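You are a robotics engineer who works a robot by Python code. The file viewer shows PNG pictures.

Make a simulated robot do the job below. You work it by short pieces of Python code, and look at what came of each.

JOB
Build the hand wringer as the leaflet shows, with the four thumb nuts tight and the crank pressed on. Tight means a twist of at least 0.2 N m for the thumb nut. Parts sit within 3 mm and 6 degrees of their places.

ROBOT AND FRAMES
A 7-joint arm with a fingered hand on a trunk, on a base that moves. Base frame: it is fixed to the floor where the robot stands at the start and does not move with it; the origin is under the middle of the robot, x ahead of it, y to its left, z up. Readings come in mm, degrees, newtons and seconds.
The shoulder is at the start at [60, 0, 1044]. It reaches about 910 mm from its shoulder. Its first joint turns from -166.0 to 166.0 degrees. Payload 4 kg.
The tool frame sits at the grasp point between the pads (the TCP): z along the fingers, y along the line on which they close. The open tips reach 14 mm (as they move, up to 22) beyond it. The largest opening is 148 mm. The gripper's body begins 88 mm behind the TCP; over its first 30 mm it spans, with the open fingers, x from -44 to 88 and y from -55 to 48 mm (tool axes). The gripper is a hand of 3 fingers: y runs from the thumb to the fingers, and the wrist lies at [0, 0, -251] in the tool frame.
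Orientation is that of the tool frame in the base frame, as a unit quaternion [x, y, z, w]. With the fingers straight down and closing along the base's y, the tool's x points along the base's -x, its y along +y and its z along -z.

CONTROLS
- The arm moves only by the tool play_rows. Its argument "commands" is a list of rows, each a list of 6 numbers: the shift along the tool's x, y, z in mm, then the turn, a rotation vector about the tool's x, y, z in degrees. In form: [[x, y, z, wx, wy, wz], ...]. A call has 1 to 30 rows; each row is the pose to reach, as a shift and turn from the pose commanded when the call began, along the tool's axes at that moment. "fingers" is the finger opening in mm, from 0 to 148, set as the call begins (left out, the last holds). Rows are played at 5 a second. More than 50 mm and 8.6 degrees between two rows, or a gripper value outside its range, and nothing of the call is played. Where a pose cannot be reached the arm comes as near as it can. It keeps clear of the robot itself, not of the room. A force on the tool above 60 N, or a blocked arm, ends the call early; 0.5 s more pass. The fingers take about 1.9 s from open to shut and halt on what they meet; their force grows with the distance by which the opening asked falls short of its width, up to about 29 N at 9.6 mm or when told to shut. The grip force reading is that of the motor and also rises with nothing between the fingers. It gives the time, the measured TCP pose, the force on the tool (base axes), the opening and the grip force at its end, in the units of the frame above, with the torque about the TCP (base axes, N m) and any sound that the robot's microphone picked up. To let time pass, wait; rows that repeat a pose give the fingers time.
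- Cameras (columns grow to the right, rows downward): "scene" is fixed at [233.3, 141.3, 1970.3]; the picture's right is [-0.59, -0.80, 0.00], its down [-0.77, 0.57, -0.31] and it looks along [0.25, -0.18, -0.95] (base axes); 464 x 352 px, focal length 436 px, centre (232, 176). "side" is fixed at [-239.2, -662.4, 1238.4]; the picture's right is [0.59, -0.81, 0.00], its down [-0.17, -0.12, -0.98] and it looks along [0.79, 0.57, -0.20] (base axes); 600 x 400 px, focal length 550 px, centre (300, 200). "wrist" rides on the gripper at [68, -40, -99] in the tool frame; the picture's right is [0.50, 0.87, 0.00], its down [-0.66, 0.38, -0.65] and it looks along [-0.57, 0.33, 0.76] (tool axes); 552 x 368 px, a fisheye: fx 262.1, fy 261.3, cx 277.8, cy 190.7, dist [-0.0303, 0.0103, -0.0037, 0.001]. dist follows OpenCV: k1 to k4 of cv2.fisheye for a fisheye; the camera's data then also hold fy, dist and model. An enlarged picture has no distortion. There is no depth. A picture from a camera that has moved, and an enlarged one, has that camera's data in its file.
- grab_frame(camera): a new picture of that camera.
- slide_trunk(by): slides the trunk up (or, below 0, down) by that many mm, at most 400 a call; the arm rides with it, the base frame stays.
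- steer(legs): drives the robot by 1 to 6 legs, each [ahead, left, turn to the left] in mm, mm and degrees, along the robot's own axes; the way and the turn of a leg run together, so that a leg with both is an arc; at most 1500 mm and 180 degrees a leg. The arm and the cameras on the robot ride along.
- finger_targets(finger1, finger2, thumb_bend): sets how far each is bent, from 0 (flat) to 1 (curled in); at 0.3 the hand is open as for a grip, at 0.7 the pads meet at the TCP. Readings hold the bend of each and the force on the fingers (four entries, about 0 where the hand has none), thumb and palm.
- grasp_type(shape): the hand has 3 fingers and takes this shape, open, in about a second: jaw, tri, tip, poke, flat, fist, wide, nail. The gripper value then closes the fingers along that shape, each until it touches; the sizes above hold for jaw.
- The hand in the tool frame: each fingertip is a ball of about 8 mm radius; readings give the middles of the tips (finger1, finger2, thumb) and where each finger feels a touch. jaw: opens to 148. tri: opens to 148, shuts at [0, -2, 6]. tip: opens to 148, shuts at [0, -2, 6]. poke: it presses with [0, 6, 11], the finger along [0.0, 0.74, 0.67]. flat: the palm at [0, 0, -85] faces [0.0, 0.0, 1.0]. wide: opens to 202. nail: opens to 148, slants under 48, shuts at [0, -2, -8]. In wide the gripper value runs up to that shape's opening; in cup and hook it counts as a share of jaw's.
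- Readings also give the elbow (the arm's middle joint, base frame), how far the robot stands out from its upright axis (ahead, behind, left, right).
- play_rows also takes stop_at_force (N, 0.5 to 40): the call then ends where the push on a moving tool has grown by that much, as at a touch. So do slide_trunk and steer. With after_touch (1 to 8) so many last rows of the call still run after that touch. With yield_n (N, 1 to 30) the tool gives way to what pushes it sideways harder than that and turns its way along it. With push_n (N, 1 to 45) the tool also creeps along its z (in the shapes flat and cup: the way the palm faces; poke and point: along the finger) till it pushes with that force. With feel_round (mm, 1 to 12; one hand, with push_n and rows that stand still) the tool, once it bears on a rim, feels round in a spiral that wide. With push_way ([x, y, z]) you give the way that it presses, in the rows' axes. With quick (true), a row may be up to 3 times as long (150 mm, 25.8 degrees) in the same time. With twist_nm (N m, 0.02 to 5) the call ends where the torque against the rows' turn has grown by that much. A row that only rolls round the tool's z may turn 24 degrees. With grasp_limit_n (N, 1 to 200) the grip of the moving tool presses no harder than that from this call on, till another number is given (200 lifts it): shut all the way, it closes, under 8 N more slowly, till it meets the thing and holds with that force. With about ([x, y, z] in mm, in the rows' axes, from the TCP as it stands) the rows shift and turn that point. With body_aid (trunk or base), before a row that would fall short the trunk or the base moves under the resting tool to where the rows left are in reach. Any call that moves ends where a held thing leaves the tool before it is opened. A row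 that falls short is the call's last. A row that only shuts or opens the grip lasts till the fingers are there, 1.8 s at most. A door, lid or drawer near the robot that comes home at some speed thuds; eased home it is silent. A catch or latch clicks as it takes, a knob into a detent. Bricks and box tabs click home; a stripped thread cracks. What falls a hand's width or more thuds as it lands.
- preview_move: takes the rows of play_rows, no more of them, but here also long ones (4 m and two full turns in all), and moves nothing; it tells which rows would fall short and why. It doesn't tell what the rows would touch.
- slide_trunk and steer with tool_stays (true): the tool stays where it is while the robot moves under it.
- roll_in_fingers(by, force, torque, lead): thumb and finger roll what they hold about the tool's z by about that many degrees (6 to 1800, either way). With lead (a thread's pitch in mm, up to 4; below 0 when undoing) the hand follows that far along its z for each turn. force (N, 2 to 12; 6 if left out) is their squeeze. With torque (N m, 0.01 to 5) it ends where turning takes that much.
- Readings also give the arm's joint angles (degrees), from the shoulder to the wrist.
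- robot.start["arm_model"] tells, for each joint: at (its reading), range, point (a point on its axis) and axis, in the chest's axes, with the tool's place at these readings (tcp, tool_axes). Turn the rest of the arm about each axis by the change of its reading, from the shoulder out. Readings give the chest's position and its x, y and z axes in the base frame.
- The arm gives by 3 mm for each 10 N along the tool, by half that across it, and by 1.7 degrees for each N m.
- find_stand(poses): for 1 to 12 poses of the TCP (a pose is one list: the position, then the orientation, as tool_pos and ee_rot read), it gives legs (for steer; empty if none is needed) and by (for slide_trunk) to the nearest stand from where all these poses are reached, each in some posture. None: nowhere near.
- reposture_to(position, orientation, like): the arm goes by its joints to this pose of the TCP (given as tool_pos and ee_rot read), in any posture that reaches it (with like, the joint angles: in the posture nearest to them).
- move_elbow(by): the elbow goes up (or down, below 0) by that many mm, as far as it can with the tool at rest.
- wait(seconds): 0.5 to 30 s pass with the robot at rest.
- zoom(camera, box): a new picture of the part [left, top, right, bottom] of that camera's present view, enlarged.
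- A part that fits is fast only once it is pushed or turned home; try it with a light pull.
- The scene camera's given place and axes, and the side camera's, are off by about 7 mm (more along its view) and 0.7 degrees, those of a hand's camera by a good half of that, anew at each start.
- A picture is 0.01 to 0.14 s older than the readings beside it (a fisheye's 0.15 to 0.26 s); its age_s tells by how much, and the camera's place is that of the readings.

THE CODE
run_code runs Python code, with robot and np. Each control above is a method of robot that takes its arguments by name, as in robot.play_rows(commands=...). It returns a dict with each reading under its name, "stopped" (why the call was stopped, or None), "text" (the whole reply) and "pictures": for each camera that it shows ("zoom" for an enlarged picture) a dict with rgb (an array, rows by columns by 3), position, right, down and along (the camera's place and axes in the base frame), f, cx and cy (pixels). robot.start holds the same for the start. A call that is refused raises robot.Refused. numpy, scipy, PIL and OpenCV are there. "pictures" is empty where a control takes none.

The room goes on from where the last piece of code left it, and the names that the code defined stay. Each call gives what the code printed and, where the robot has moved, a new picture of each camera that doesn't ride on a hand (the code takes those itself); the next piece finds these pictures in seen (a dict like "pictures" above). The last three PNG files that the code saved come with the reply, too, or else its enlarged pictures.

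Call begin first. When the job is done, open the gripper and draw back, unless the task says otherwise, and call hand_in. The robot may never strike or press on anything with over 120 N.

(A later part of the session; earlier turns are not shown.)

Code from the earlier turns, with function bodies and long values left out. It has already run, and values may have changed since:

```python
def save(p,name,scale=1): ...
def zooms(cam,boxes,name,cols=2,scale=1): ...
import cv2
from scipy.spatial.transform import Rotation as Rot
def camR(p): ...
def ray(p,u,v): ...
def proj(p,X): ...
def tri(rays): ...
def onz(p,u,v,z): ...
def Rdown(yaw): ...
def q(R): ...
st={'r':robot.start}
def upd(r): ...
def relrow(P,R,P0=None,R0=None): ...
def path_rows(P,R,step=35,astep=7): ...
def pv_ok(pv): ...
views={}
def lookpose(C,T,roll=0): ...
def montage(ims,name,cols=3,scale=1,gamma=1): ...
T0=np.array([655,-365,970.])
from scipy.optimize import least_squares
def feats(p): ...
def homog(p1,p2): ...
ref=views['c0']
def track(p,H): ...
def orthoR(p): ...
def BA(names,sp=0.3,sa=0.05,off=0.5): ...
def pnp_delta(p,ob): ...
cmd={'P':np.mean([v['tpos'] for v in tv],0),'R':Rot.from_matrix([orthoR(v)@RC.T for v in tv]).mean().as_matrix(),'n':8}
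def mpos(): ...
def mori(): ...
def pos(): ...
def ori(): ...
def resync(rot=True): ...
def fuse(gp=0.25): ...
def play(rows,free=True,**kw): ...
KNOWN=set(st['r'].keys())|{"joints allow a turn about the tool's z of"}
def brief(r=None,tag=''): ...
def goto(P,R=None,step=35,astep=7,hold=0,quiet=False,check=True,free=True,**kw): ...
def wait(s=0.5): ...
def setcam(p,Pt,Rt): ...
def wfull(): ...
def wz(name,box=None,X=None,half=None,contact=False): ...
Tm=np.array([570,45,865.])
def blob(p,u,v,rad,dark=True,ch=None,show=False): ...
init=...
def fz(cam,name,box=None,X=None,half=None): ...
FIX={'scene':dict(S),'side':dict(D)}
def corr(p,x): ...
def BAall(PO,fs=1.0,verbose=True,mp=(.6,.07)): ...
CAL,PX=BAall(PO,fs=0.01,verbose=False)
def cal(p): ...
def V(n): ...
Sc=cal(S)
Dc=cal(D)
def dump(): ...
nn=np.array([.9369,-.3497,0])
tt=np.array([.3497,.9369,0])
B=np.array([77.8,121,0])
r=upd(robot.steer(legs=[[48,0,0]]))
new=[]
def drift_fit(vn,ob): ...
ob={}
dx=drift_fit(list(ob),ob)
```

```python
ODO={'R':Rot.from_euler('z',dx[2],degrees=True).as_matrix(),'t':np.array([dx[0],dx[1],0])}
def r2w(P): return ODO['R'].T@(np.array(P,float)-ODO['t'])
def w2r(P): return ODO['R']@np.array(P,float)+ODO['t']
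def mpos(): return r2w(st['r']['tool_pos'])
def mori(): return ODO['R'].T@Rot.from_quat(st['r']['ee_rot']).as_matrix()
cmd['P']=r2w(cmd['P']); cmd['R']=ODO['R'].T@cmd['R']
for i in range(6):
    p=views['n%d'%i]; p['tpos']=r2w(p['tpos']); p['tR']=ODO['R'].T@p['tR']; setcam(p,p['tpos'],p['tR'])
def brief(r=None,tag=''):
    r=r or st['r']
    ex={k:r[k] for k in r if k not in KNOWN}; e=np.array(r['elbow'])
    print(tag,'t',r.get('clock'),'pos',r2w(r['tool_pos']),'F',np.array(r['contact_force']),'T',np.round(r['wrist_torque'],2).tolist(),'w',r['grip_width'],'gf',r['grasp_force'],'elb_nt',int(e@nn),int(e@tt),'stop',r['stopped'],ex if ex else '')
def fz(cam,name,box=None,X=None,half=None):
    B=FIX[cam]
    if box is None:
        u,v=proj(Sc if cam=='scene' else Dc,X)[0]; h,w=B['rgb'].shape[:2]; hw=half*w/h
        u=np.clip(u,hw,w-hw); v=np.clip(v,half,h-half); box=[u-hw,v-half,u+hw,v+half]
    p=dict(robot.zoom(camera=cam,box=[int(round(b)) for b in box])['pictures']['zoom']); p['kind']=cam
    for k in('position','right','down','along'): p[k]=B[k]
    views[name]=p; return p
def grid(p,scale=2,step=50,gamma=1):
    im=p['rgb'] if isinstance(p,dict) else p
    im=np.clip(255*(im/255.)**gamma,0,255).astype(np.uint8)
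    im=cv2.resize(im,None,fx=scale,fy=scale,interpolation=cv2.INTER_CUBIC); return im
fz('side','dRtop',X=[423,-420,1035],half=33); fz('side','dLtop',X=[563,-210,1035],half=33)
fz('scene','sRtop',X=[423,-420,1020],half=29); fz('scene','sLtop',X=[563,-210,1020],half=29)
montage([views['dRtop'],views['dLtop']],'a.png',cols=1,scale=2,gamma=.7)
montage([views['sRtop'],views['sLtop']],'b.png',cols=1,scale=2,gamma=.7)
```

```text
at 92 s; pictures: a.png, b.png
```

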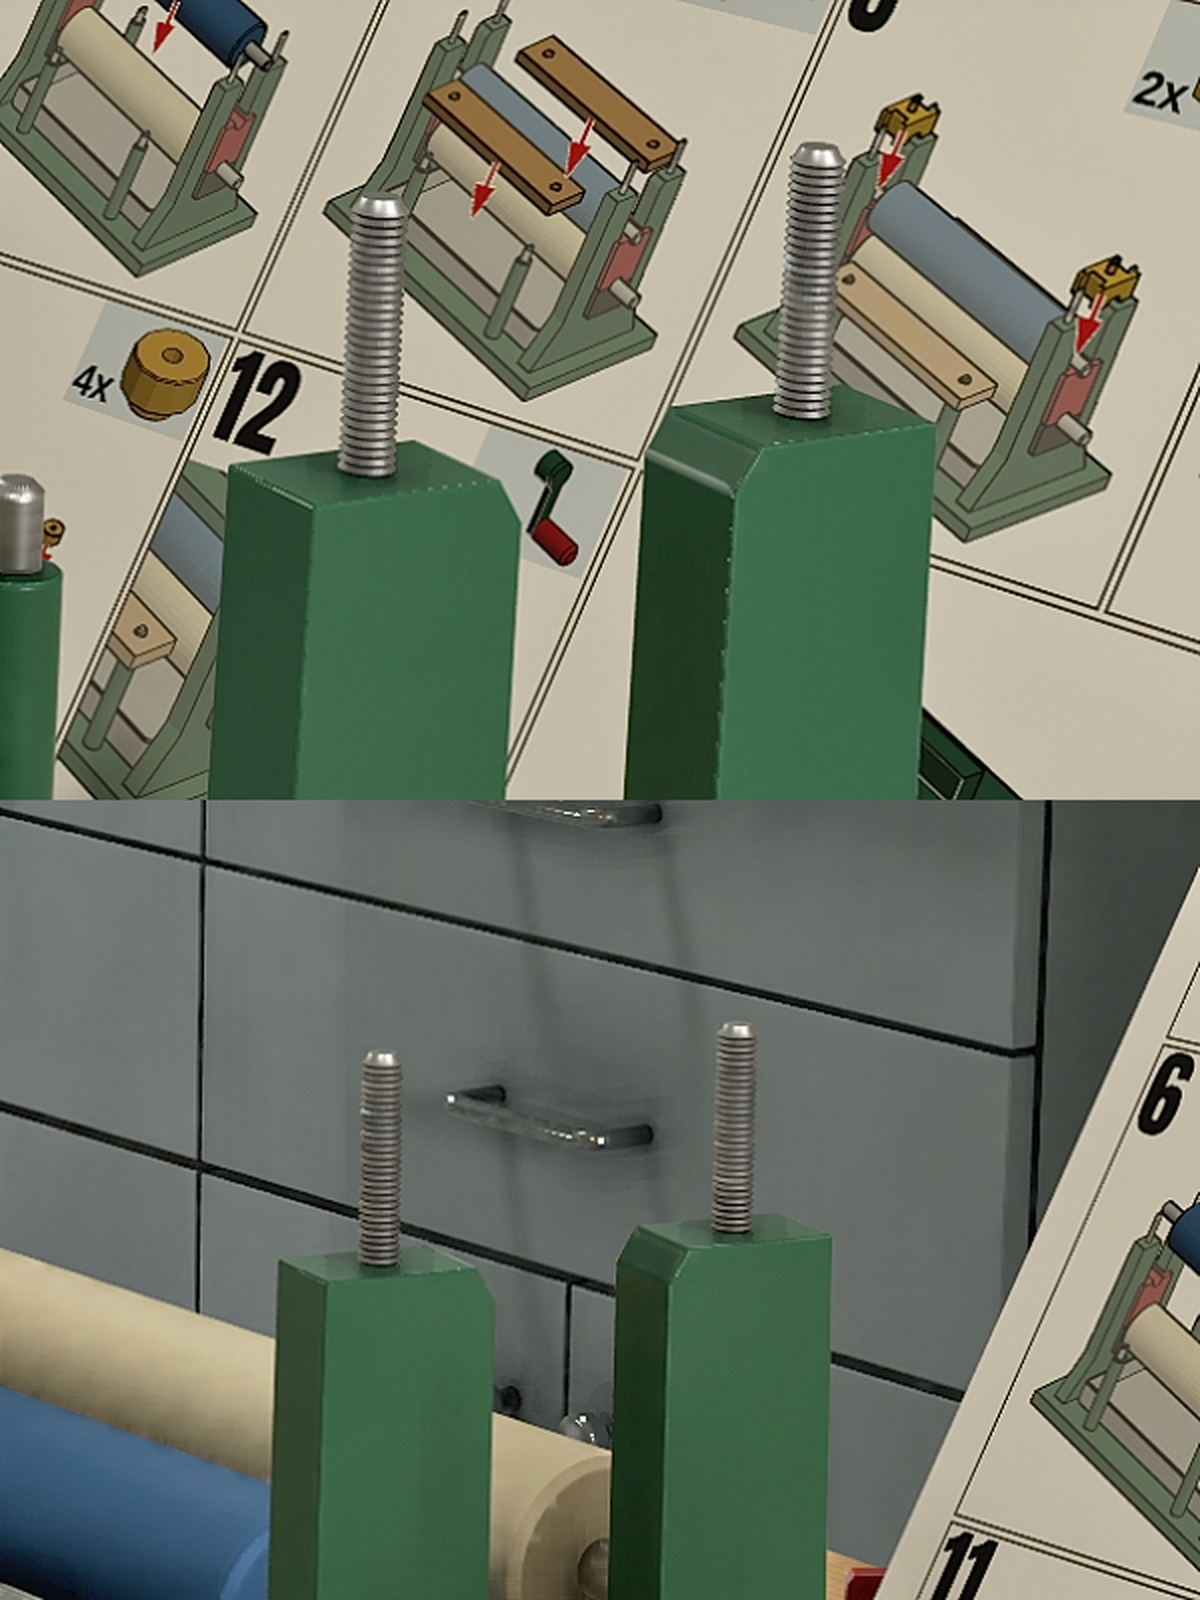

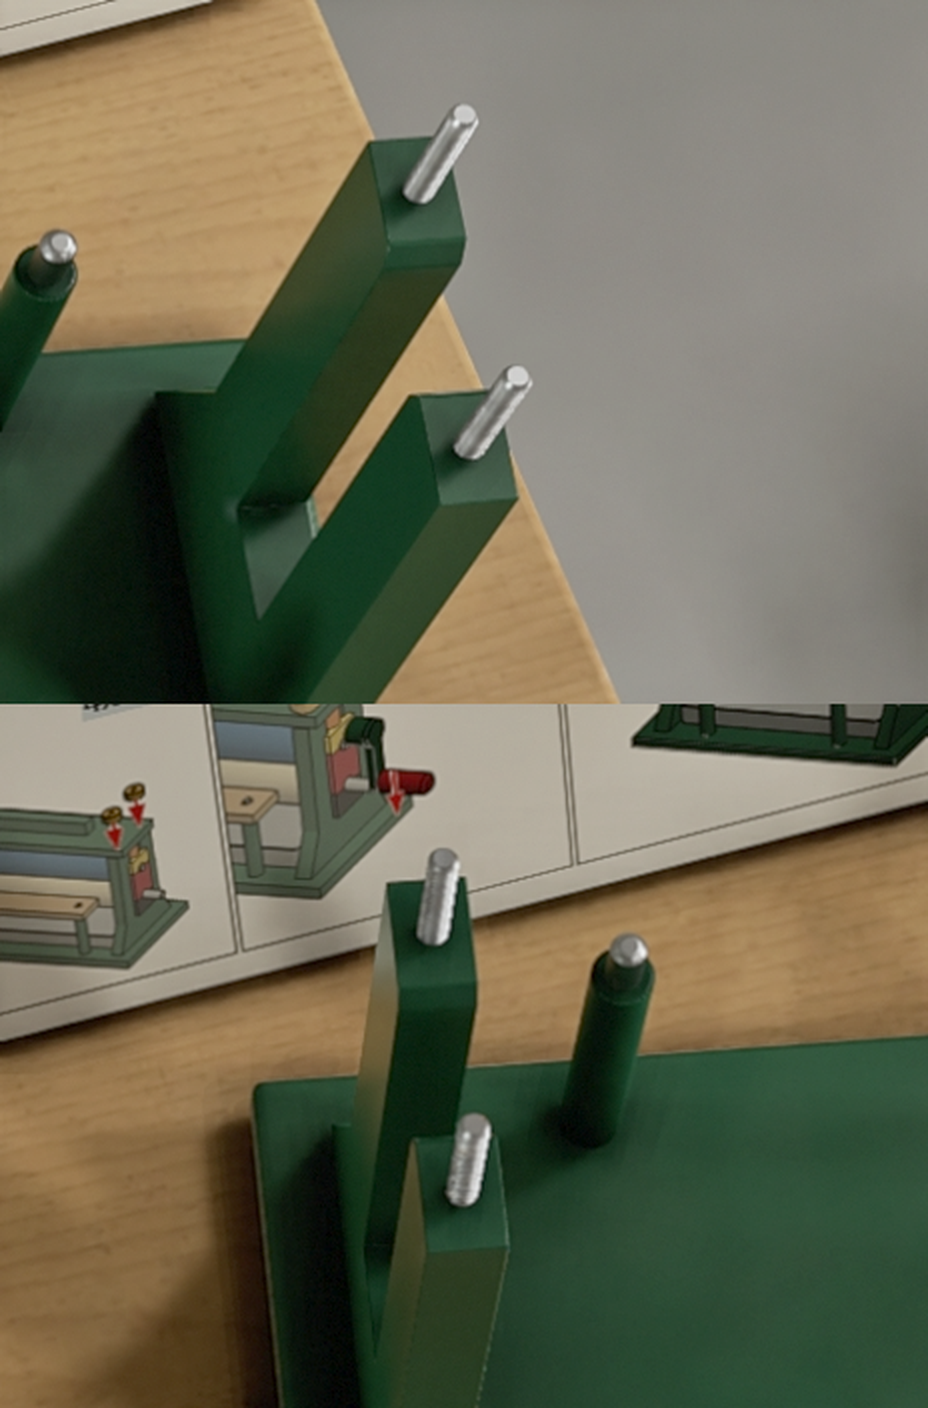

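```python
def T2(*obsl):
    X,e=tri([ray(V(n),u/sc,v/sc) for n,u,v,sc in obsl]); return X,e
pts={'RF':(('dRtop',379,197,2),('sRtop',517,377,2)),'RB':(('dRtop',818,146,2),('sRtop',464,115,2)),
'LF':(('dLtop',381,1052-800,2),('sLtop',474,1125-704,2)),'LB':(('dLtop',736,1024-800,2),('sLtop',444,859-704,2)),
'RF_out':(('dRtop',315,506,2),('sRtop',518,497,2)),'RF_in':(('dRtop',229,464,2),('sRtop',440,504,2)),
'RB_out':(('dRtop',935,423,2),('sRtop',447,137,2)),'RB_in':(('dRtop',845,384,2),('sRtop',371,142,2)),
'RB_ch_out':(('dRtop',764,447,2),('sRtop',466,238,2)),'RB_ch_in':(('dRtop',673,406,2),('sRtop',388,241,2)),
'RB_sl_out':(('dRtop',736,497,2),('sRtop',461,264,2)),'RB_sl_in':(('dRtop',645,455,2),('sRtop',386,268,2)),
'LF_in':(('dLtop',326,1284-800,2),('sLtop',508,1247-704,2)),'LF_out':(('dLtop',278,1261-800,2),('sLtop',427,1251-704,2)),
'LB_in':(('dLtop',831,1236-800,2),('sLtop',466,879-704,2)),'LB_out':(('dLtop',779,1214-800,2),('sLtop',387,883-704,2))}
Q={}
for k,o in pts.items(): Q[k],e=T2(*o); print(k,Q[k],e)
FC=(Q['RF']+Q['RB']+Q['LF']+Q['LB'])/4; fu=(Q['RF']+Q['RB']-Q['LF']-Q['LB']); fu[2]=0; fu/=np.linalg.norm(fu); fv=np.cross([0,0,1],fu)
print(FC,fu.round(4).tolist(),fv.round(4).tolist(),np.degrees(np.arctan2(fu[1],fu[0])))
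ez=np.array([0,0,1.])
def toF(X): X=np.array(X,float); return np.array([(X-FC)@fu,(X-FC)@fv,X[2]])
def F(u,v,z): return np.r_[(FC+fu*u+fv*v)[:2],z]
for k in Q: print(k,toF(Q[k]))
fz('side','dRlow',X=F(110,0,905),half=62); fz('side','dLlow',X=F(-100,0,915),half=45)
fz('scene','sRlow',X=F(95,0,900),half=36); fz('scene','sLlow',X=F(-100,0,900),half=36)
montage([views['dRlow'],views['dLlow']],'a.png',cols=1,scale=2,gamma=.6)
montage([views['sRlow'],views['sLlow']],'b.png',cols=1,scale=2,gamma=.6)
```

```text
RF [ 405.7 -401.1 1058.4] [0.2, 0.2]
RB [ 453.2 -431.  1058.4] [0.2, 0.2]
LF [ 538.7 -189.1 1058.3] [0.2, 0.2]
LB [ 586.  -218.9 1058.2] [0.1, 0.1]
RF_out [ 391.9 -401.6 1028.4] [0.1, 0.1]
RF_in [ 399.8 -388.5 1028.4] [0.2, 0.2]
RB_out [ 458.6 -443.9 1028.4] [0.2, 0.2]
RB_in [ 466.8 -431.1 1028.4] [0.3, 0.3]
RB_ch_out [ 439.8 -431.8 1028.2] [0.2, 0.2]
RB_ch_in [ 448.3 -418.8 1028.3] [0.0, 0.0]
RB_sl_out [ 437.1 -430.2 1023. ] [0.1, 0.1]
RB_sl_in [ 445.1 -417.3 1023.4] [0.1, 0.1]
LF_in [ 524.5 -189.5 1028. ] [0.2, 0.2]
LF_out [ 533.  -176.4 1027.9] [0.0, 0.0]
LB_in [ 591.7 -231.8 1028. ] [0.3, 0.3]
LB_out [ 600.3 -218.9 1027.9] [0.3, 0.3]
[ 495.9 -310.  1058.3] [-0.5309, -0.8474, 0.0] [0.8474, -0.5309, 0.0] -122.06525935893337
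RF [ 125.1  -28.1 1058.4]
RB [ 125.2   28.1 1058.4]
LF [-125.2  -28.  1058.3]
LB [-125.1   28.  1058.2]
RF_out [ 132.9  -39.5 1028.4]
RF_in [ 117.5  -39.8 1028.4]
RB_out [ 133.2   39.5 1028.4]
RB_in [ 118.    39.6 1028.4]
RB_ch_out [ 133.1   17.1 1028.2]
RB_ch_in [ 117.4   17.4 1028.3]
RB_sl_out [ 133.1   14.  1023. ]
RB_sl_in [ 117.8   13.9 1023.4]
LF_in [-117.3  -39.7 1028. ]
LF_out [-133.   -39.5 1027.9]
LB_in [-117.1   39.7 1028. ]
LB_out [-132.6   40.1 1027.9]
at 92 s; pictures: a.png, b.png
```

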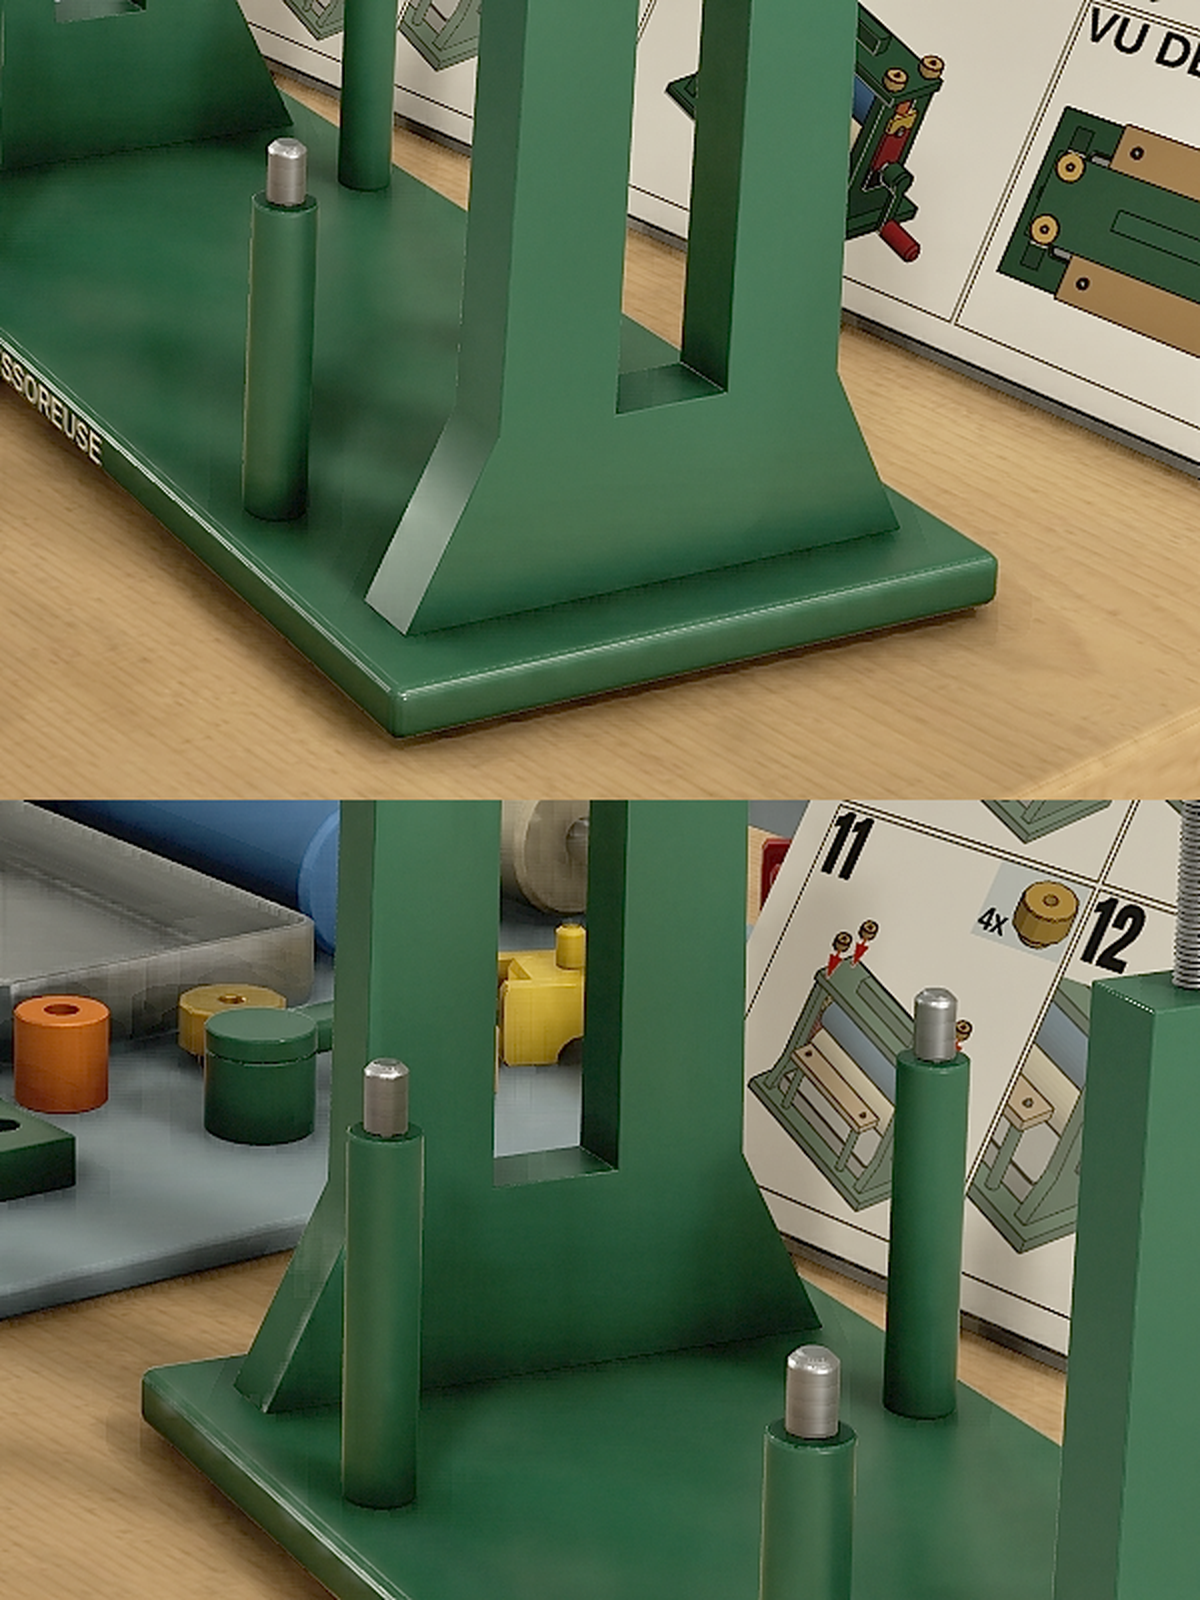

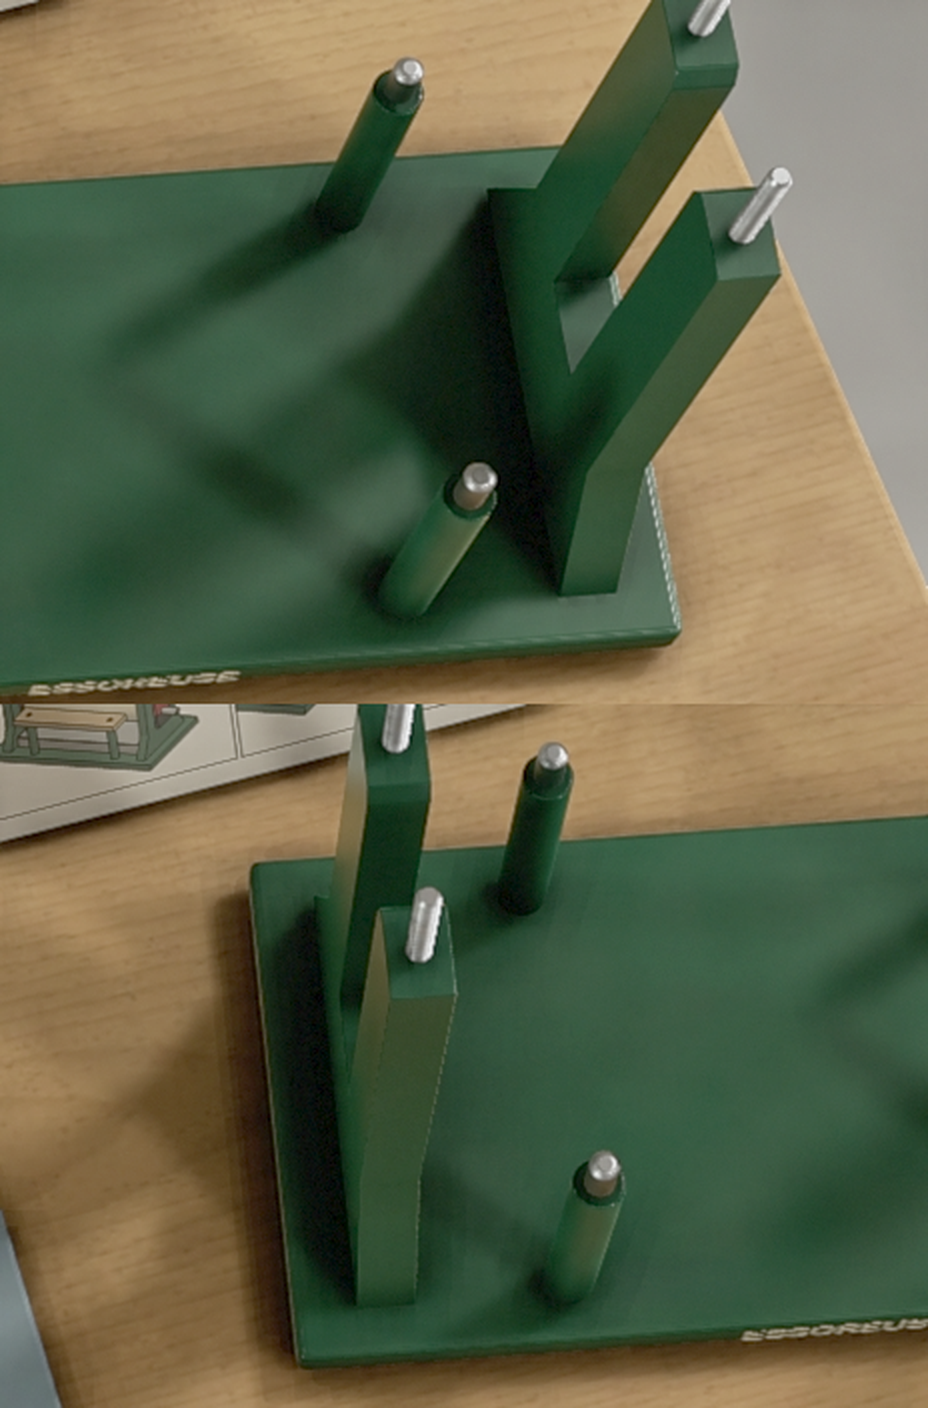

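```python
pts={'pinRF':(('dRlow',287,143,2),('sRlow',479,477,2)),'pinLF':(('dLlow',387,1064-800,2),('sLlow',604,1163-704,2)),'pinLB':(('dLlow',934,992-800,2),('sLlow',553,754-704,2)),
'footRF':(('dRlow',409,635,2),('sRlow',616,593,2)),'slotfloor':(('dRlow',682,363,2),('sRlow',556,281,2)),'basecorner':(('dRlow',402,697,2),('sRlow',676,630,2))}
for k,o in pts.items(): Q[k],e=T2(*o); print(k,toF(Q[k]),e)
def onplane(p,u,v,X0,n):
    o,d=ray(p,u,v); return o+d*((np.array(X0)-o)@n)/(d@n)
print('pinRB',toF(onz(V('sRlow'),408/2,70/2,Q['pinRF'][2])))
for uv in [(286,202),(253,203),(317,205),(267,175),(306,175)]: print('post',toF(onplane(V('dRlow'),uv[0]/2,uv[1]/2,Q['pinRF'],fu)))
for uv in [(616,413),(726,391),(899,528),(402,738)]: print('out face',toF(onplane(V('dRlow'),uv[0]/2,uv[1]/2,F(133,0,900),fu)))
goto([420,-150,1150],Rdown(30))
fz('scene','sT1',box=[66,130,143,188]); fz('scene','sT2',box=[140,110,217,168]); fz('scene','sR1',box=[56,86,133,144]); fz('scene','sR2',box=[135,68,212,126])
montage([views[k] for k in('sT1','sT2','sR1','sR2')],'a.png',cols=2,scale=2,gamma=.6)
fz('side','dT1',box=[235,208,335,275]); montage([views['dT1']],'b.png',cols=1,scale=2,gamma=.6)
```

```text
pinRF [ 74.8 -58.  958.1] [0.2, 0.2]
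pinLF [-75.2 -57.7 958. ] [0.1, 0.1]
pinLB [-75.   57.8 958.1] [0.0, 0.0]
footRF [133.2 -61.5 874.9] [0.4, 0.4]
slotfloor [118.3  13.8 914.6] [0.1, 0.1]
basecorner [148.5 -72.6 872. ] [0.2, 0.2]
pinRB [ 74.7  57.5 958.1]
post [ 74.8 -57.5 944.8]
post [ 74.8 -65.6 945.8]
post [ 74.8 -49.8 942.9]
post [ 74.8 -62.4 951.6]
post [ 74.8 -52.8 950.2]
out face [133.  -13.5 914.7]
out face [133.   13.7 914.7]
out face [133.   61.5 874.6]
out face [133.  -61.5 852.1]
 t 94.7 pos [ 420.8 -148.9 1150.3] F [-0.4  0.1 -0.7] T [-0.01, 0.05, 0.04] w 147.8 gf 0.2 elb_nt 125 0 stop None
at 95 s; pictures: scene, side, a.png, b.png
```

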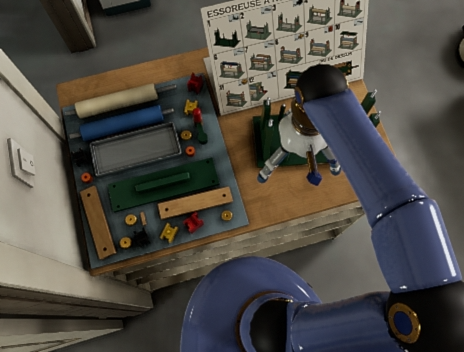

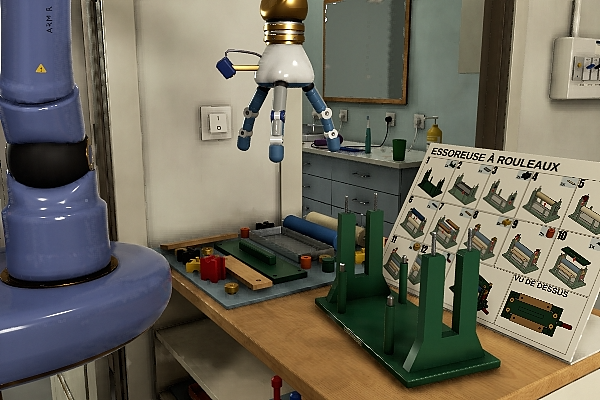

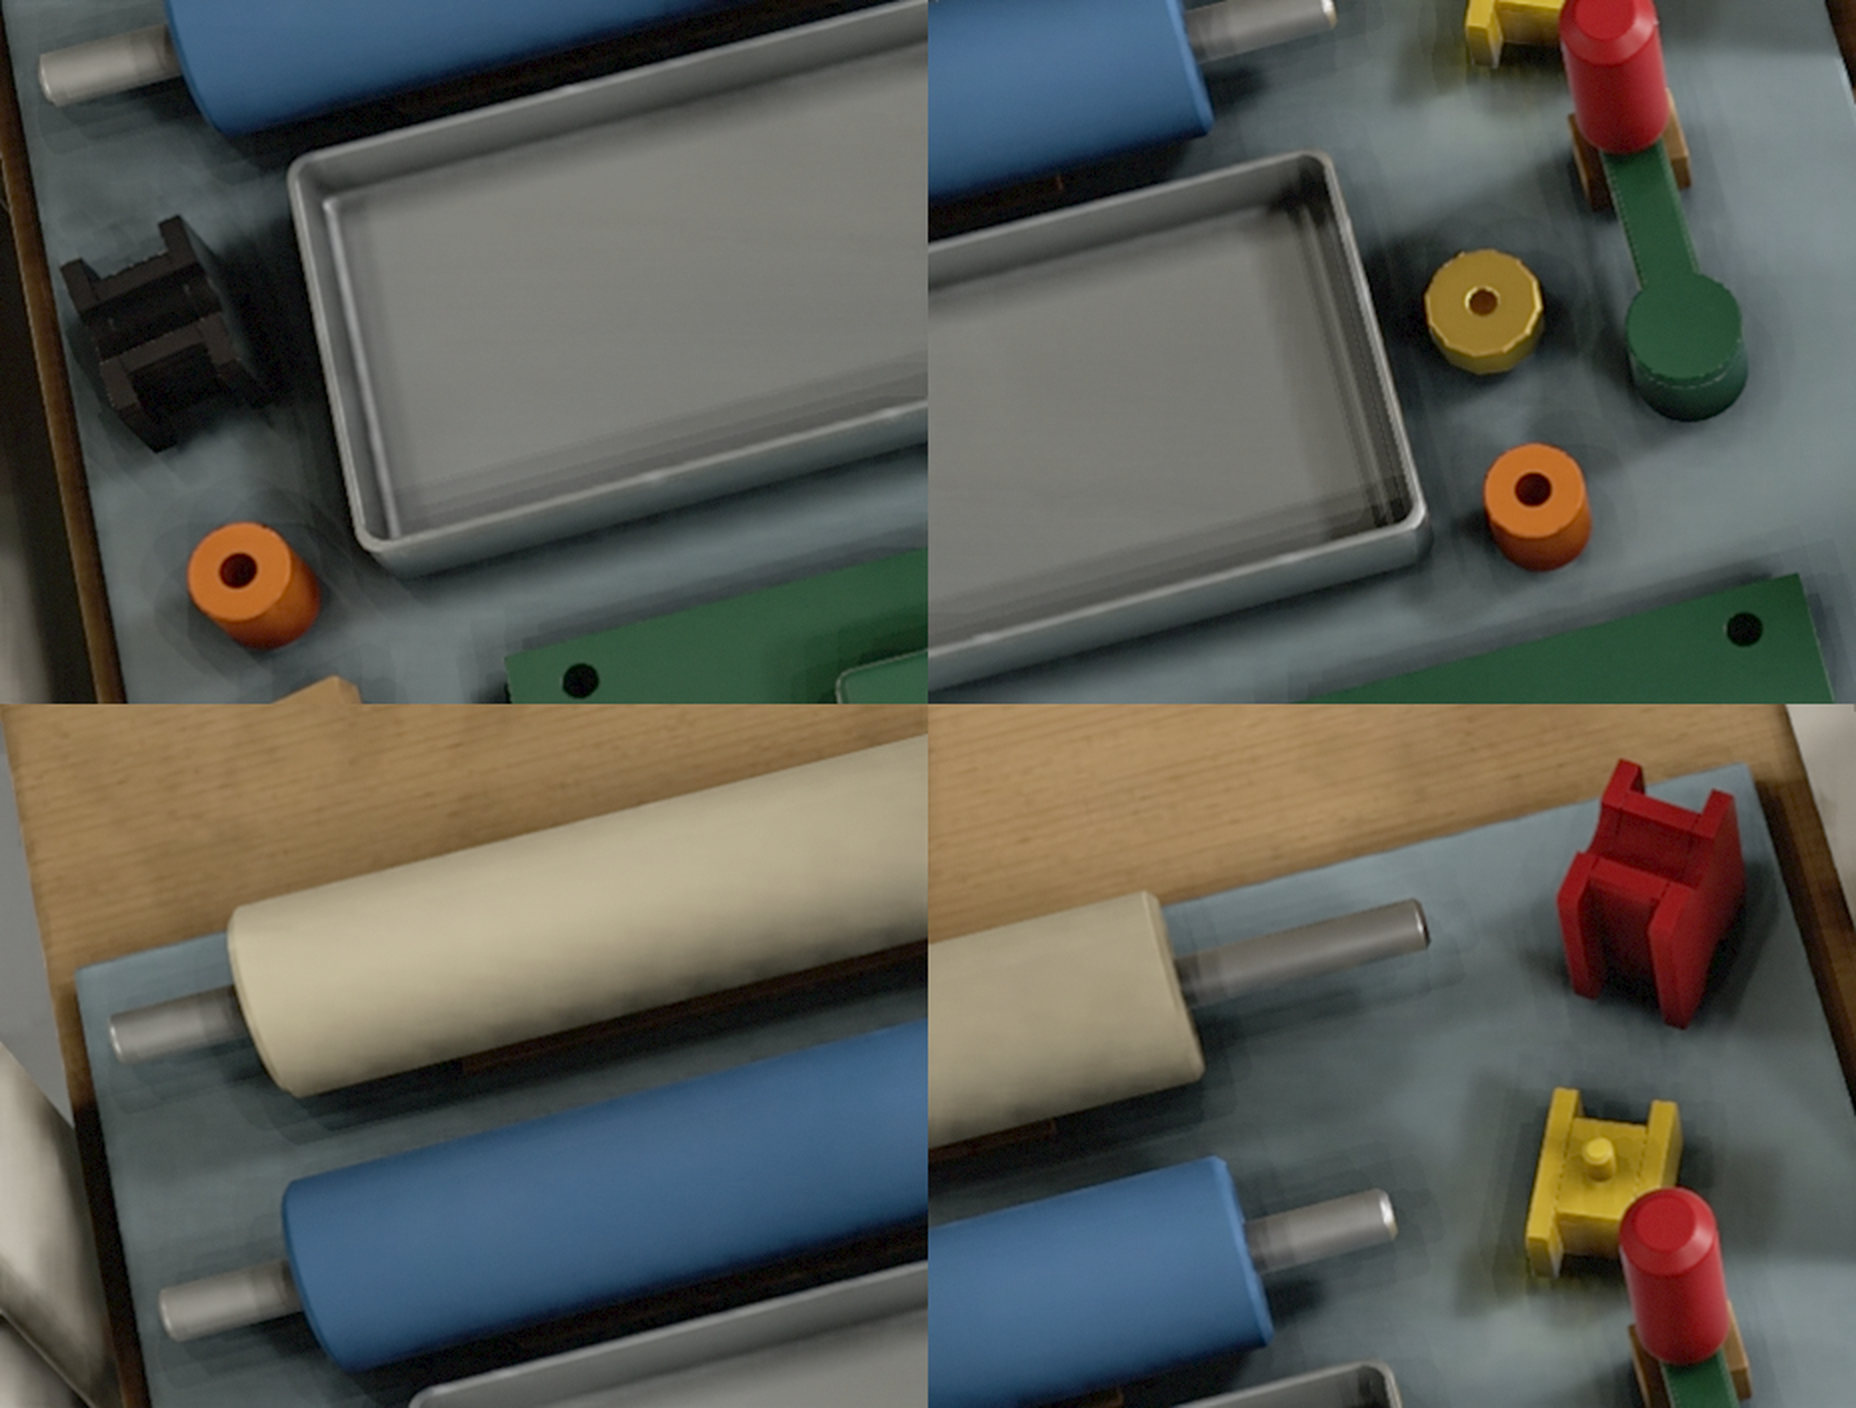

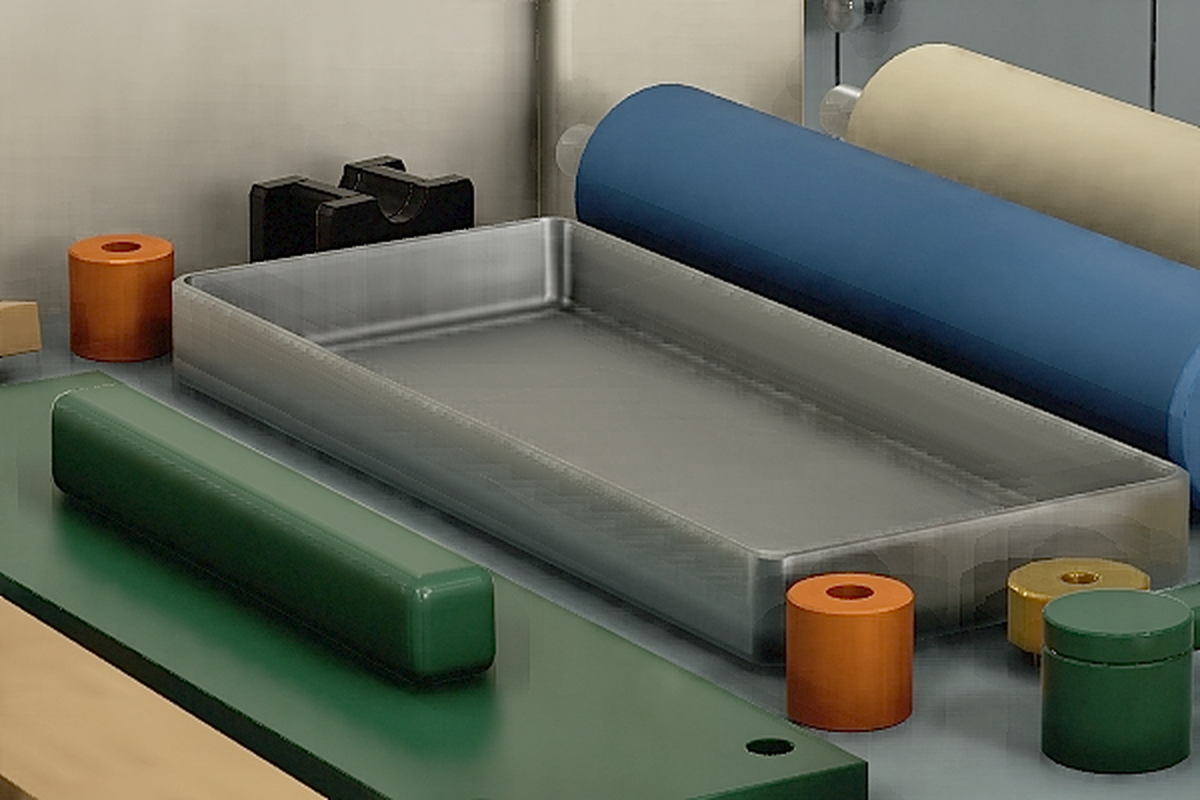

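```python
def NT(X): X=np.array(X); return np.array([X@nn,X@tt,X[2]])
def W(n,t,z): return np.r_[(nn*n+tt*t)[:2],z]
for k,o in {'FL':(('sT1',371,548,2),('dT1',180,281,2)),'BL':(('sT1',297,165,2),('dT1',556,218,2)),'FR':(('sT2',1417-928,522,2),('dT1',768,556,2)),'BR':(('sT2',1320-928,156,2),('dT1',1183,472,2)),
 'or2':(('sT1',238,570,2),('dT1',121,246,2)),'or1':(('sT2',1532-928,489,2),('dT1',850,592,2)),'nutA':(('sT2',1483-928,301,2),('dT1',1079,577,2)),'hub':(('sT2',1684-928,325,2),('dT1',1117,612,2))}.items():
    Q[k],e=T2(*o); print(k,Q[k],NT(Q[k]),e)
zt=891.5
for n,uv in [('sT1',(325,368)),('sT1',(600,78)),('sT1',(600,492)),('sT1',(900,410)),('sT2',(1381-928,340)),('sT2',(1100-928,200)),('sT2',(1100-928,608))]:
    print(n,uv,NT(onz(V(n),uv[0]/2,uv[1]/2,zt)))
for z in (893,897):
  for k,n,uv in [('cream shaftL','sR1',(115,1038-704)),('cream bodyL top','sR1',(236,908-704)),('cream bodyL bot','sR1',(297,1096-704)),('cream shaftR','sR2',(1425-928,922-704)),('cream bodyR top','sR2',(1150-928,892-704)),('cream bodyR bot','sR2',(1202-928,1078-704)),('blue shaftL','sR1',(165,1316-704)),('blue shaftR','sR2',(1391-928,1213-704)),('blue bodyL top','sR1',(292,1182-704)),('blue bodyL bot','sR1',(352,1370-704)),('blue bodyR top','sR2',(1222-928,1157-704)),('blue bodyR bot','sR2',(1270-928,1345-704))]:
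    print(z,k,NT(onz(V(n),uv[0]/2,uv[1]/2,z)))
```

```text
FL [738.2 208.1 888.4] [618.8 453.1 888.4] [0.7, 0.7]
BL [823.4 176.  889. ] [709.9 452.8 889. ] [0.2, 0.2]
FR [659.6  -0.5 888.8] [618.2 230.2 888.8] [0.2, 0.2]
BR [745.  -32.6 889.1] [709.4 230.  889.1] [0.4, 0.4]
or2 [749.8 233.9 889.4] [620.7 481.3 889.4] [0.0, 0.0]
or1 [650.8 -24.9 889.1] [618.5 204.2 889.1] [0.0, 0.0]
nutA [696.4 -42.6 883.4] [667.3 203.7 883.4] [0.1, 0.1]
hub [661.7 -73.5 892. ] [645.6 162.6 892. ] [0.0, 0.0]
sT1 (325, 368) [660.2 454.8 891.5]
sT1 (600, 78) [711.  384.3 891.5]
sT1 (600, 492) [615.8 403.1 891.5]
sT1 (900, 410) [616.4 337.2 891.5]
sT2 (453, 340) [660.8 227.6 891.5]
sT2 (172, 200) [710.9 279.6 891.5]
sT2 (172, 608) [616.4 301.  891.5]
893 cream shaftL [813.5 501.7 893. ]
893 cream bodyL top [838.4 470.2 893. ]
893 cream bodyL bot [788.  464.8 893. ]
893 cream shaftR [813.2 194.  893. ]
893 cream bodyR top [838.2 252.9 893. ]
893 cream bodyR bot [788.2 252.1 893. ]
893 blue shaftL [743.1 501.9 893. ]
893 blue shaftR [743.3 218.9 893. ]
893 blue bodyL top [767.5 469.5 893. ]
893 blue bodyL bot [719.  464.5 893. ]
893 blue bodyR top [767.4 252.3 893. ]
893 blue bodyR bot [718.9 252.5 893. ]
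897 cream shaftL [811.1 500.6 897. ]
897 cream bodyL top [835.9 469.2 897. ]
897 cream bodyL bot [785.7 463.9 897. ]
897 cream shaftR [810.8 194.1 897. ]
897 cream bodyR top [835.7 252.8 897. ]
897 cream bodyR bot [785.9 252.  897. ]
897 blue shaftL [741.  500.8 897. ]
897 blue shaftR [741.1 218.9 897. ]
897 blue bodyL top [765.2 468.5 897. ]
897 blue bodyL bot [716.9 463.5 897. ]
897 blue bodyR top [765.2 252.1 897. ]
897 blue bodyR bot [716.9 252.3 897. ]
at 95 s; pictures: none, as the robot has not moved
```

```python
goto([380,-200,1100],Rdown(36))
def fingers(w,n=1,**kw): return play([[0]*6]*n,fingers=float(w),**kw)
def shape(s): return upd(robot.grasp_type(shape=s))
FT={}; ims=[]
for sh in('jaw','tip','nail'):
    shape(sh)
    for w in (148,120,100,80,60,45,30,20,10,0):
        r=fingers(w); FT[sh,w]=np.array(r['fingertips']); print(sh,w,r['grip_width'],r['fingertips'],r['bend'])
        if w in(45,20): ims.append(fz('side','tmp',X=pos()+[0,0,40],half=60)['rgb'])
shape('jaw')
montage(ims,'a.png',cols=2)
```

```text
t 95.7 pos [ 378.4 -199.  1099.5] F [ 0.  -1.2  0. ] T [-0.02, 0.02, -0.03] w 147.8 gf 0.1 elb_nt 110 -35 stop None 
jaw 148 147.8 [[70.9, 40.6, 5.9], [-70.8, 40.7, 5.0], [0.0, -82.6, 5.5]] [0.3, 0.3, 0.3]
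jaw 120 115.6 [[56.3, 31.5, 7.4], [-55.7, 32.4, 6.9], [-0.5, -67.3, 5.6]] [0.39, 0.39, 0.39]
jaw 100 98.5 [[49.1, 28.3, 6.4], [-49.0, 29.3, 5.6], [-0.2, -58.2, 6.0]] [0.44, 0.44, 0.44]
jaw 80 79.7 [[40.6, 24.2, 5.6], [-41.7, 24.5, 5.1], [0.4, -48.5, 5.9]] [0.49, 0.49, 0.48]
jaw 60 58.1 [[31.4, 18.1, 6.2], [-31.7, 19.0, 6.7], [0.1, -36.3, 6.1]] [0.54, 0.54, 0.54]
jaw 45 41.2 [[21.3, 11.2, 4.0], [-21.2, 11.6, 3.5], [-0.3, -25.6, 4.9]] [0.62, 0.62, 0.59]
jaw 30 28.5 [[17.8, 10.4, 4.7], [-18.5, 9.8, 4.5], [-0.7, -21.9, 6.3]] [0.64, 0.63, 0.62]
jaw 20 18.7 [[14.7, 8.5, 4.9], [-13.6, 8.6, 6.5], [0.4, -17.0, 5.2]] [0.66, 0.66, 0.65]
jaw 10 10.8 [[8.0, 4.1, 3.8], [-6.6, 3.7, 4.2], [0.0, -11.0, 3.3]] [0.71, 0.71, 0.67]
jaw 0 0.0 [[6.1, 3.2, 5.0], [-4.9, 3.1, 6.4], [0.5, -5.4, 4.5]] [0.71, 0.71, 0.71]
tip 148 147.2 [[70.6, 40.8, 6.9], [-71.1, 40.9, 5.7], [-0.2, -82.1, 6.1]] [0.3, 0.3, 0.3]
tip 120 118.2 [[58.8, 34.1, 5.9], [-59.1, 33.8, 5.6], [0.9, -68.2, 6.3]] [0.38, 0.38, 0.38]
tip 100 98.9 [[49.4, 27.8, 6.0], [-49.6, 29.0, 6.0], [0.6, -58.1, 5.9]] [0.43, 0.43, 0.43]
tip 80 79.4 [[41.0, 24.0, 5.7], [-40.9, 25.0, 6.0], [0.2, -47.6, 6.9]] [0.49, 0.49, 0.48]
tip 60 59.7 [[31.9, 19.2, 6.1], [-31.9, 17.7, 6.0], [-0.3, -38.1, 6.4]] [0.54, 0.54, 0.54]
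tip 45 42.7 [[25.4, 13.5, 6.1], [-25.9, 14.7, 5.6], [0.3, -29.9, 6.3]] [0.59, 0.58, 0.59]
tip 30 31.1 [[20.3, 10.8, 6.6], [-19.8, 11.9, 4.9], [-0.4, -22.7, 6.0]] [0.62, 0.62, 0.62]
tip 20 20.0 [[10.4, 5.0, 3.8], [-11.1, 6.2, 3.0], [0.4, -14.2, 3.9]] [0.7, 0.69, 0.65]
tip 10 9.2 [[10.0, 6.1, 5.0], [-9.5, 7.1, 4.9], [-0.9, -12.9, 5.4]] [0.68, 0.68, 0.68]
tip 0 0.2 [[5.1, 4.3, 4.8], [-5.0, 4.2, 4.9], [0.4, -4.7, 6.5]] [0.71, 0.71, 0.7]
nail 148 148.0 [[70.4, 41.4, 5.5], [-70.6, 41.7, 6.1], [0.3, -82.9, 5.8]] [0.3, 0.3, 0.3]
nail 120 116.1 [[57.2, 33.2, 6.6], [-58.1, 32.9, 6.5], [-0.1, -68.0, 5.3]] [0.38, 0.38, 0.39]
nail 100 98.7 [[48.5, 29.0, 5.0], [-49.4, 29.4, 5.9], [-0.7, -58.2, 6.3]] [0.44, 0.43, 0.44]
nail 80 80.0 [[40.5, 24.2, 5.8], [-41.4, 23.7, 6.4], [-0.4, -48.8, 6.4]] [0.48, 0.49, 0.48]
nail 60 58.5 [[32.3, 17.9, -1.2], [-32.0, 18.0, -1.3], [-0.2, -37.9, -0.8]] [0.56, 0.56, 0.47]
nail 45 46.2 [[25.6, 14.5, -8.0], [-26.1, 14.6, -7.8], [0.0, -30.8, -7.8]] [0.62, 0.62, 0.5]
nail 30 28.1 [[16.2, 8.9, -9.7], [-16.4, 9.1, -9.7], [0.6, -22.6, -9.1]] [0.7, 0.7, 0.55]
nail 20 20.0 [[13.0, 8.2, -9.2], [-15.1, 8.5, -8.4], [0.7, -17.9, -9.4]] [0.71, 0.71, 0.58]
nail 10 10.2 [[9.7, 5.8, -9.8], [-8.8, 4.5, -10.4], [1.1, -12.1, -8.9]] [0.74, 0.74, 0.61]
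nail 0 0.0 [[6.2, 3.5, -8.8], [-4.9, 3.0, -8.3], [0.1, -6.1, -8.9]] [0.75, 0.75, 0.85]
at 134 s; pictures: scene, side, a.png
```

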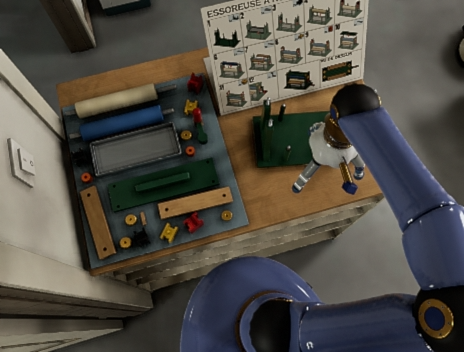

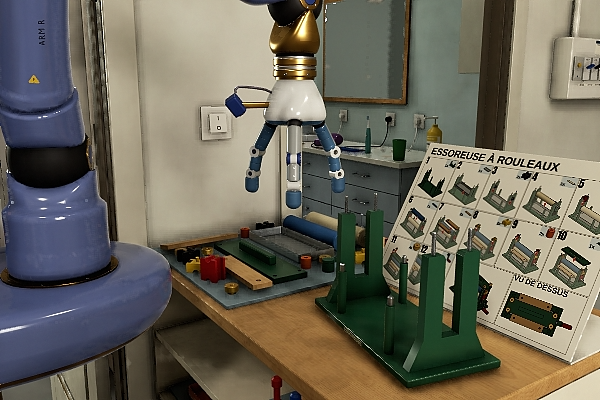

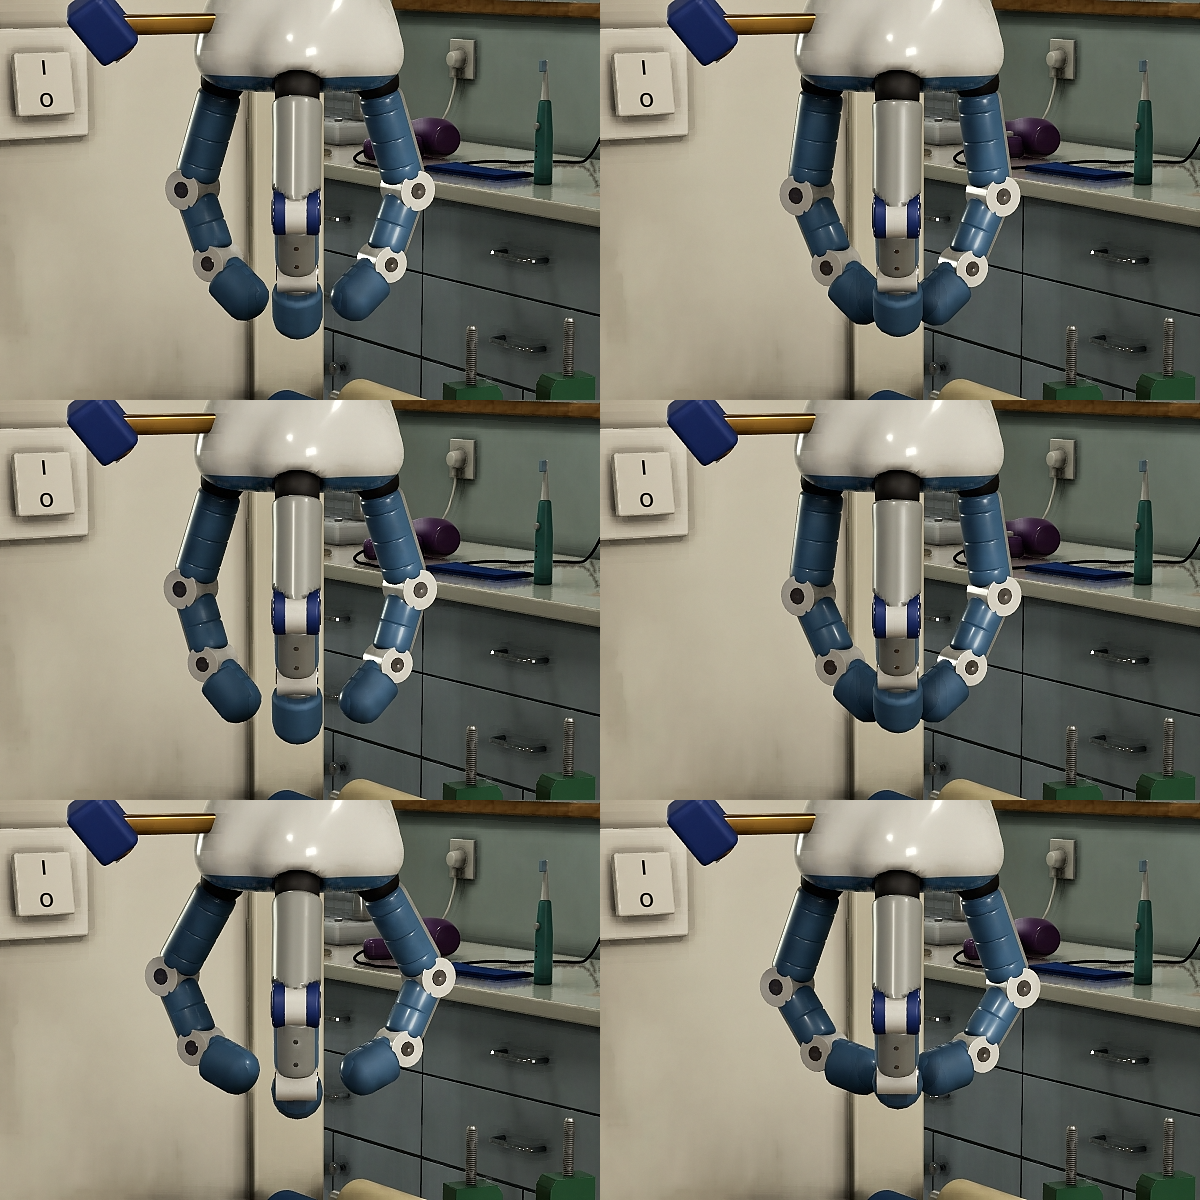

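```python
def ft(a,b=None,c=None):
    if b is None: b=c=a
    return upd(robot.finger_targets(finger1=float(a),finger2=float(b),thumb_bend=float(c)))
ims=[]
for b in (0.0,0.05,0.1,0.15,0.2,0.3,0.4,0.47,0.55,0.6,0.65,0.7,0.8):
    r=ft(b); r=wait(.5); FT['b',b]=np.array(r['fingertips']); print(b,r['grip_width'],r['fingertips'],r['bend'],r['finger forces'],r['grasp_force'])
    if b in(0,.1,.2,.3,.4,.47): ims.append(fz('side','tmp',X=pos()+[0,0,40],half=60)['rgb'])
    if b>=.7: break
print(r['text'])
montage(ims,'a.png',cols=2)
```

```text
0.0 179.2 [[97.2, 56.5, -14.4], [-97.5, 57.1, -14.0], [-0.4, -111.7, -14.6]] [0.01, 0.0, 0.0] [0.0, 0.1, 0.0, 0.0, 0.1, 0.0] 0.1
0.05 173.7 [[94.5, 55.4, -10.1], [-95.4, 54.4, -11.0], [-0.2, -108.3, -11.7]] [0.05, 0.05, 0.04] [0.0, 0.0, 0.0, 0.1, 0.1, 0.1] 0.0
0.1 165.8 [[91.7, 53.8, -7.2], [-90.6, 52.2, -7.0], [-0.1, -104.5, -8.0]] [0.1, 0.1, 0.05] [0.1, 0.0, 0.0, 0.0, 0.0, 0.1] 0.0
0.15 156.5 [[85.5, 50.7, -3.3], [-86.6, 50.2, -3.5], [-0.5, -98.5, -4.1]] [0.15, 0.15, 0.06] [0.0, 0.1, 0.0, 0.1, 0.0, 0.1] 0.0
0.2 147.4 [[81.6, 47.4, 0.7], [-81.0, 47.2, 0.2], [-0.1, -93.8, 1.0]] [0.2, 0.2, 0.13] [0.1, 0.0, 0.0, 0.0, 0.0, 0.0] 0.0
0.3 126.7 [[70.8, 40.5, 6.4], [-71.9, 41.3, 5.9], [-0.4, -82.0, 6.5]] [0.3, 0.3, 0.3] [0.0, 0.0, 0.0, 0.0, 0.1, 0.0] 0.1
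0.4 95.4 [[54.7, 32.5, 5.4], [-56.7, 33.0, 6.6], [-0.2, -63.7, 5.9]] [0.4, 0.4, 0.39] [0.1, 0.0, 0.0, 0.0, 0.0, 0.0] 0.1
0.47 72.8 [[43.9, 25.3, 6.1], [-44.1, 25.2, 5.7], [0.7, -51.0, 6.0]] [0.47, 0.47, 0.47] [0.0, 0.1, 0.0, 0.0, 0.0, 0.0] 0.1
0.55 47.2 [[29.7, 18.2, 5.2], [-31.4, 18.0, 5.9], [0.6, -35.6, 6.5]] [0.55, 0.55, 0.55] [0.0, 0.0, 0.1, 0.0, 0.0, 0.0] 0.1
0.6 31.6 [[23.4, 13.9, 6.2], [-23.2, 13.0, 5.5], [0.0, -27.1, 5.9]] [0.6, 0.6, 0.6] [0.0, 0.0, 0.0, 0.0, 0.1, 0.0] 0.1
0.65 14.9 [[15.6, 9.0, 5.8], [-15.2, 8.4, 5.4], [0.0, -17.6, 6.6]] [0.65, 0.65, 0.66] [0.0, 0.1, 0.1, 0.1, 0.0, 0.0] 0.0
0.7 0.0 [[7.5, 4.1, 7.0], [-8.0, 5.3, 6.5], [0.0, -9.8, 7.1]] [0.69, 0.69, 0.7] [0.1, 0.0, 0.0, 0.0, 0.0, 0.0] 0.1
clock: 150.8
tool_pos: [381.0, -196.0, 1099.9]
ee_rot: [0.453, 0.891, 0.0, -0.002]
contact_force: [-0.1, -0.2, 0.3]
mean force: [-0.02, -0.1, -0.25]
wrist_torque: [-0.02, 0.03, -0.04]
grip_width: 0.0
grasp_force: 0.1
shape: fingers
bend: [0.69, 0.69, 0.7]
finger forces: [0.1, 0.0, 0.0, 0.0, 0.0, 0.0]
fingertips: [[7.5, 4.1, 7.0], [-8.0, 5.3, 6.5], [0.0, -9.8, 7.1]]
joint angles: [-69.5, -31.5, -82.6, 117.9, -33.5, 70.3, -55.8]
elbow: [93.5, -71.0, 1432.6]
trunk travel left (down, up): [-578.0, 12.0]
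robot x, y, heading: [123.1, 106.6, -20.7]
stands out: [401.0, 343.0, 328.0, 322.0]
chest position: [122.2, 103.0, 1143.1]
chest axes: [[0.9365, -0.3506, 0.0], [0.3506, 0.9365, 0.0], [0.0, 0.0, 1.0]]
at 151 s; pictures: scene, side, a.png
```

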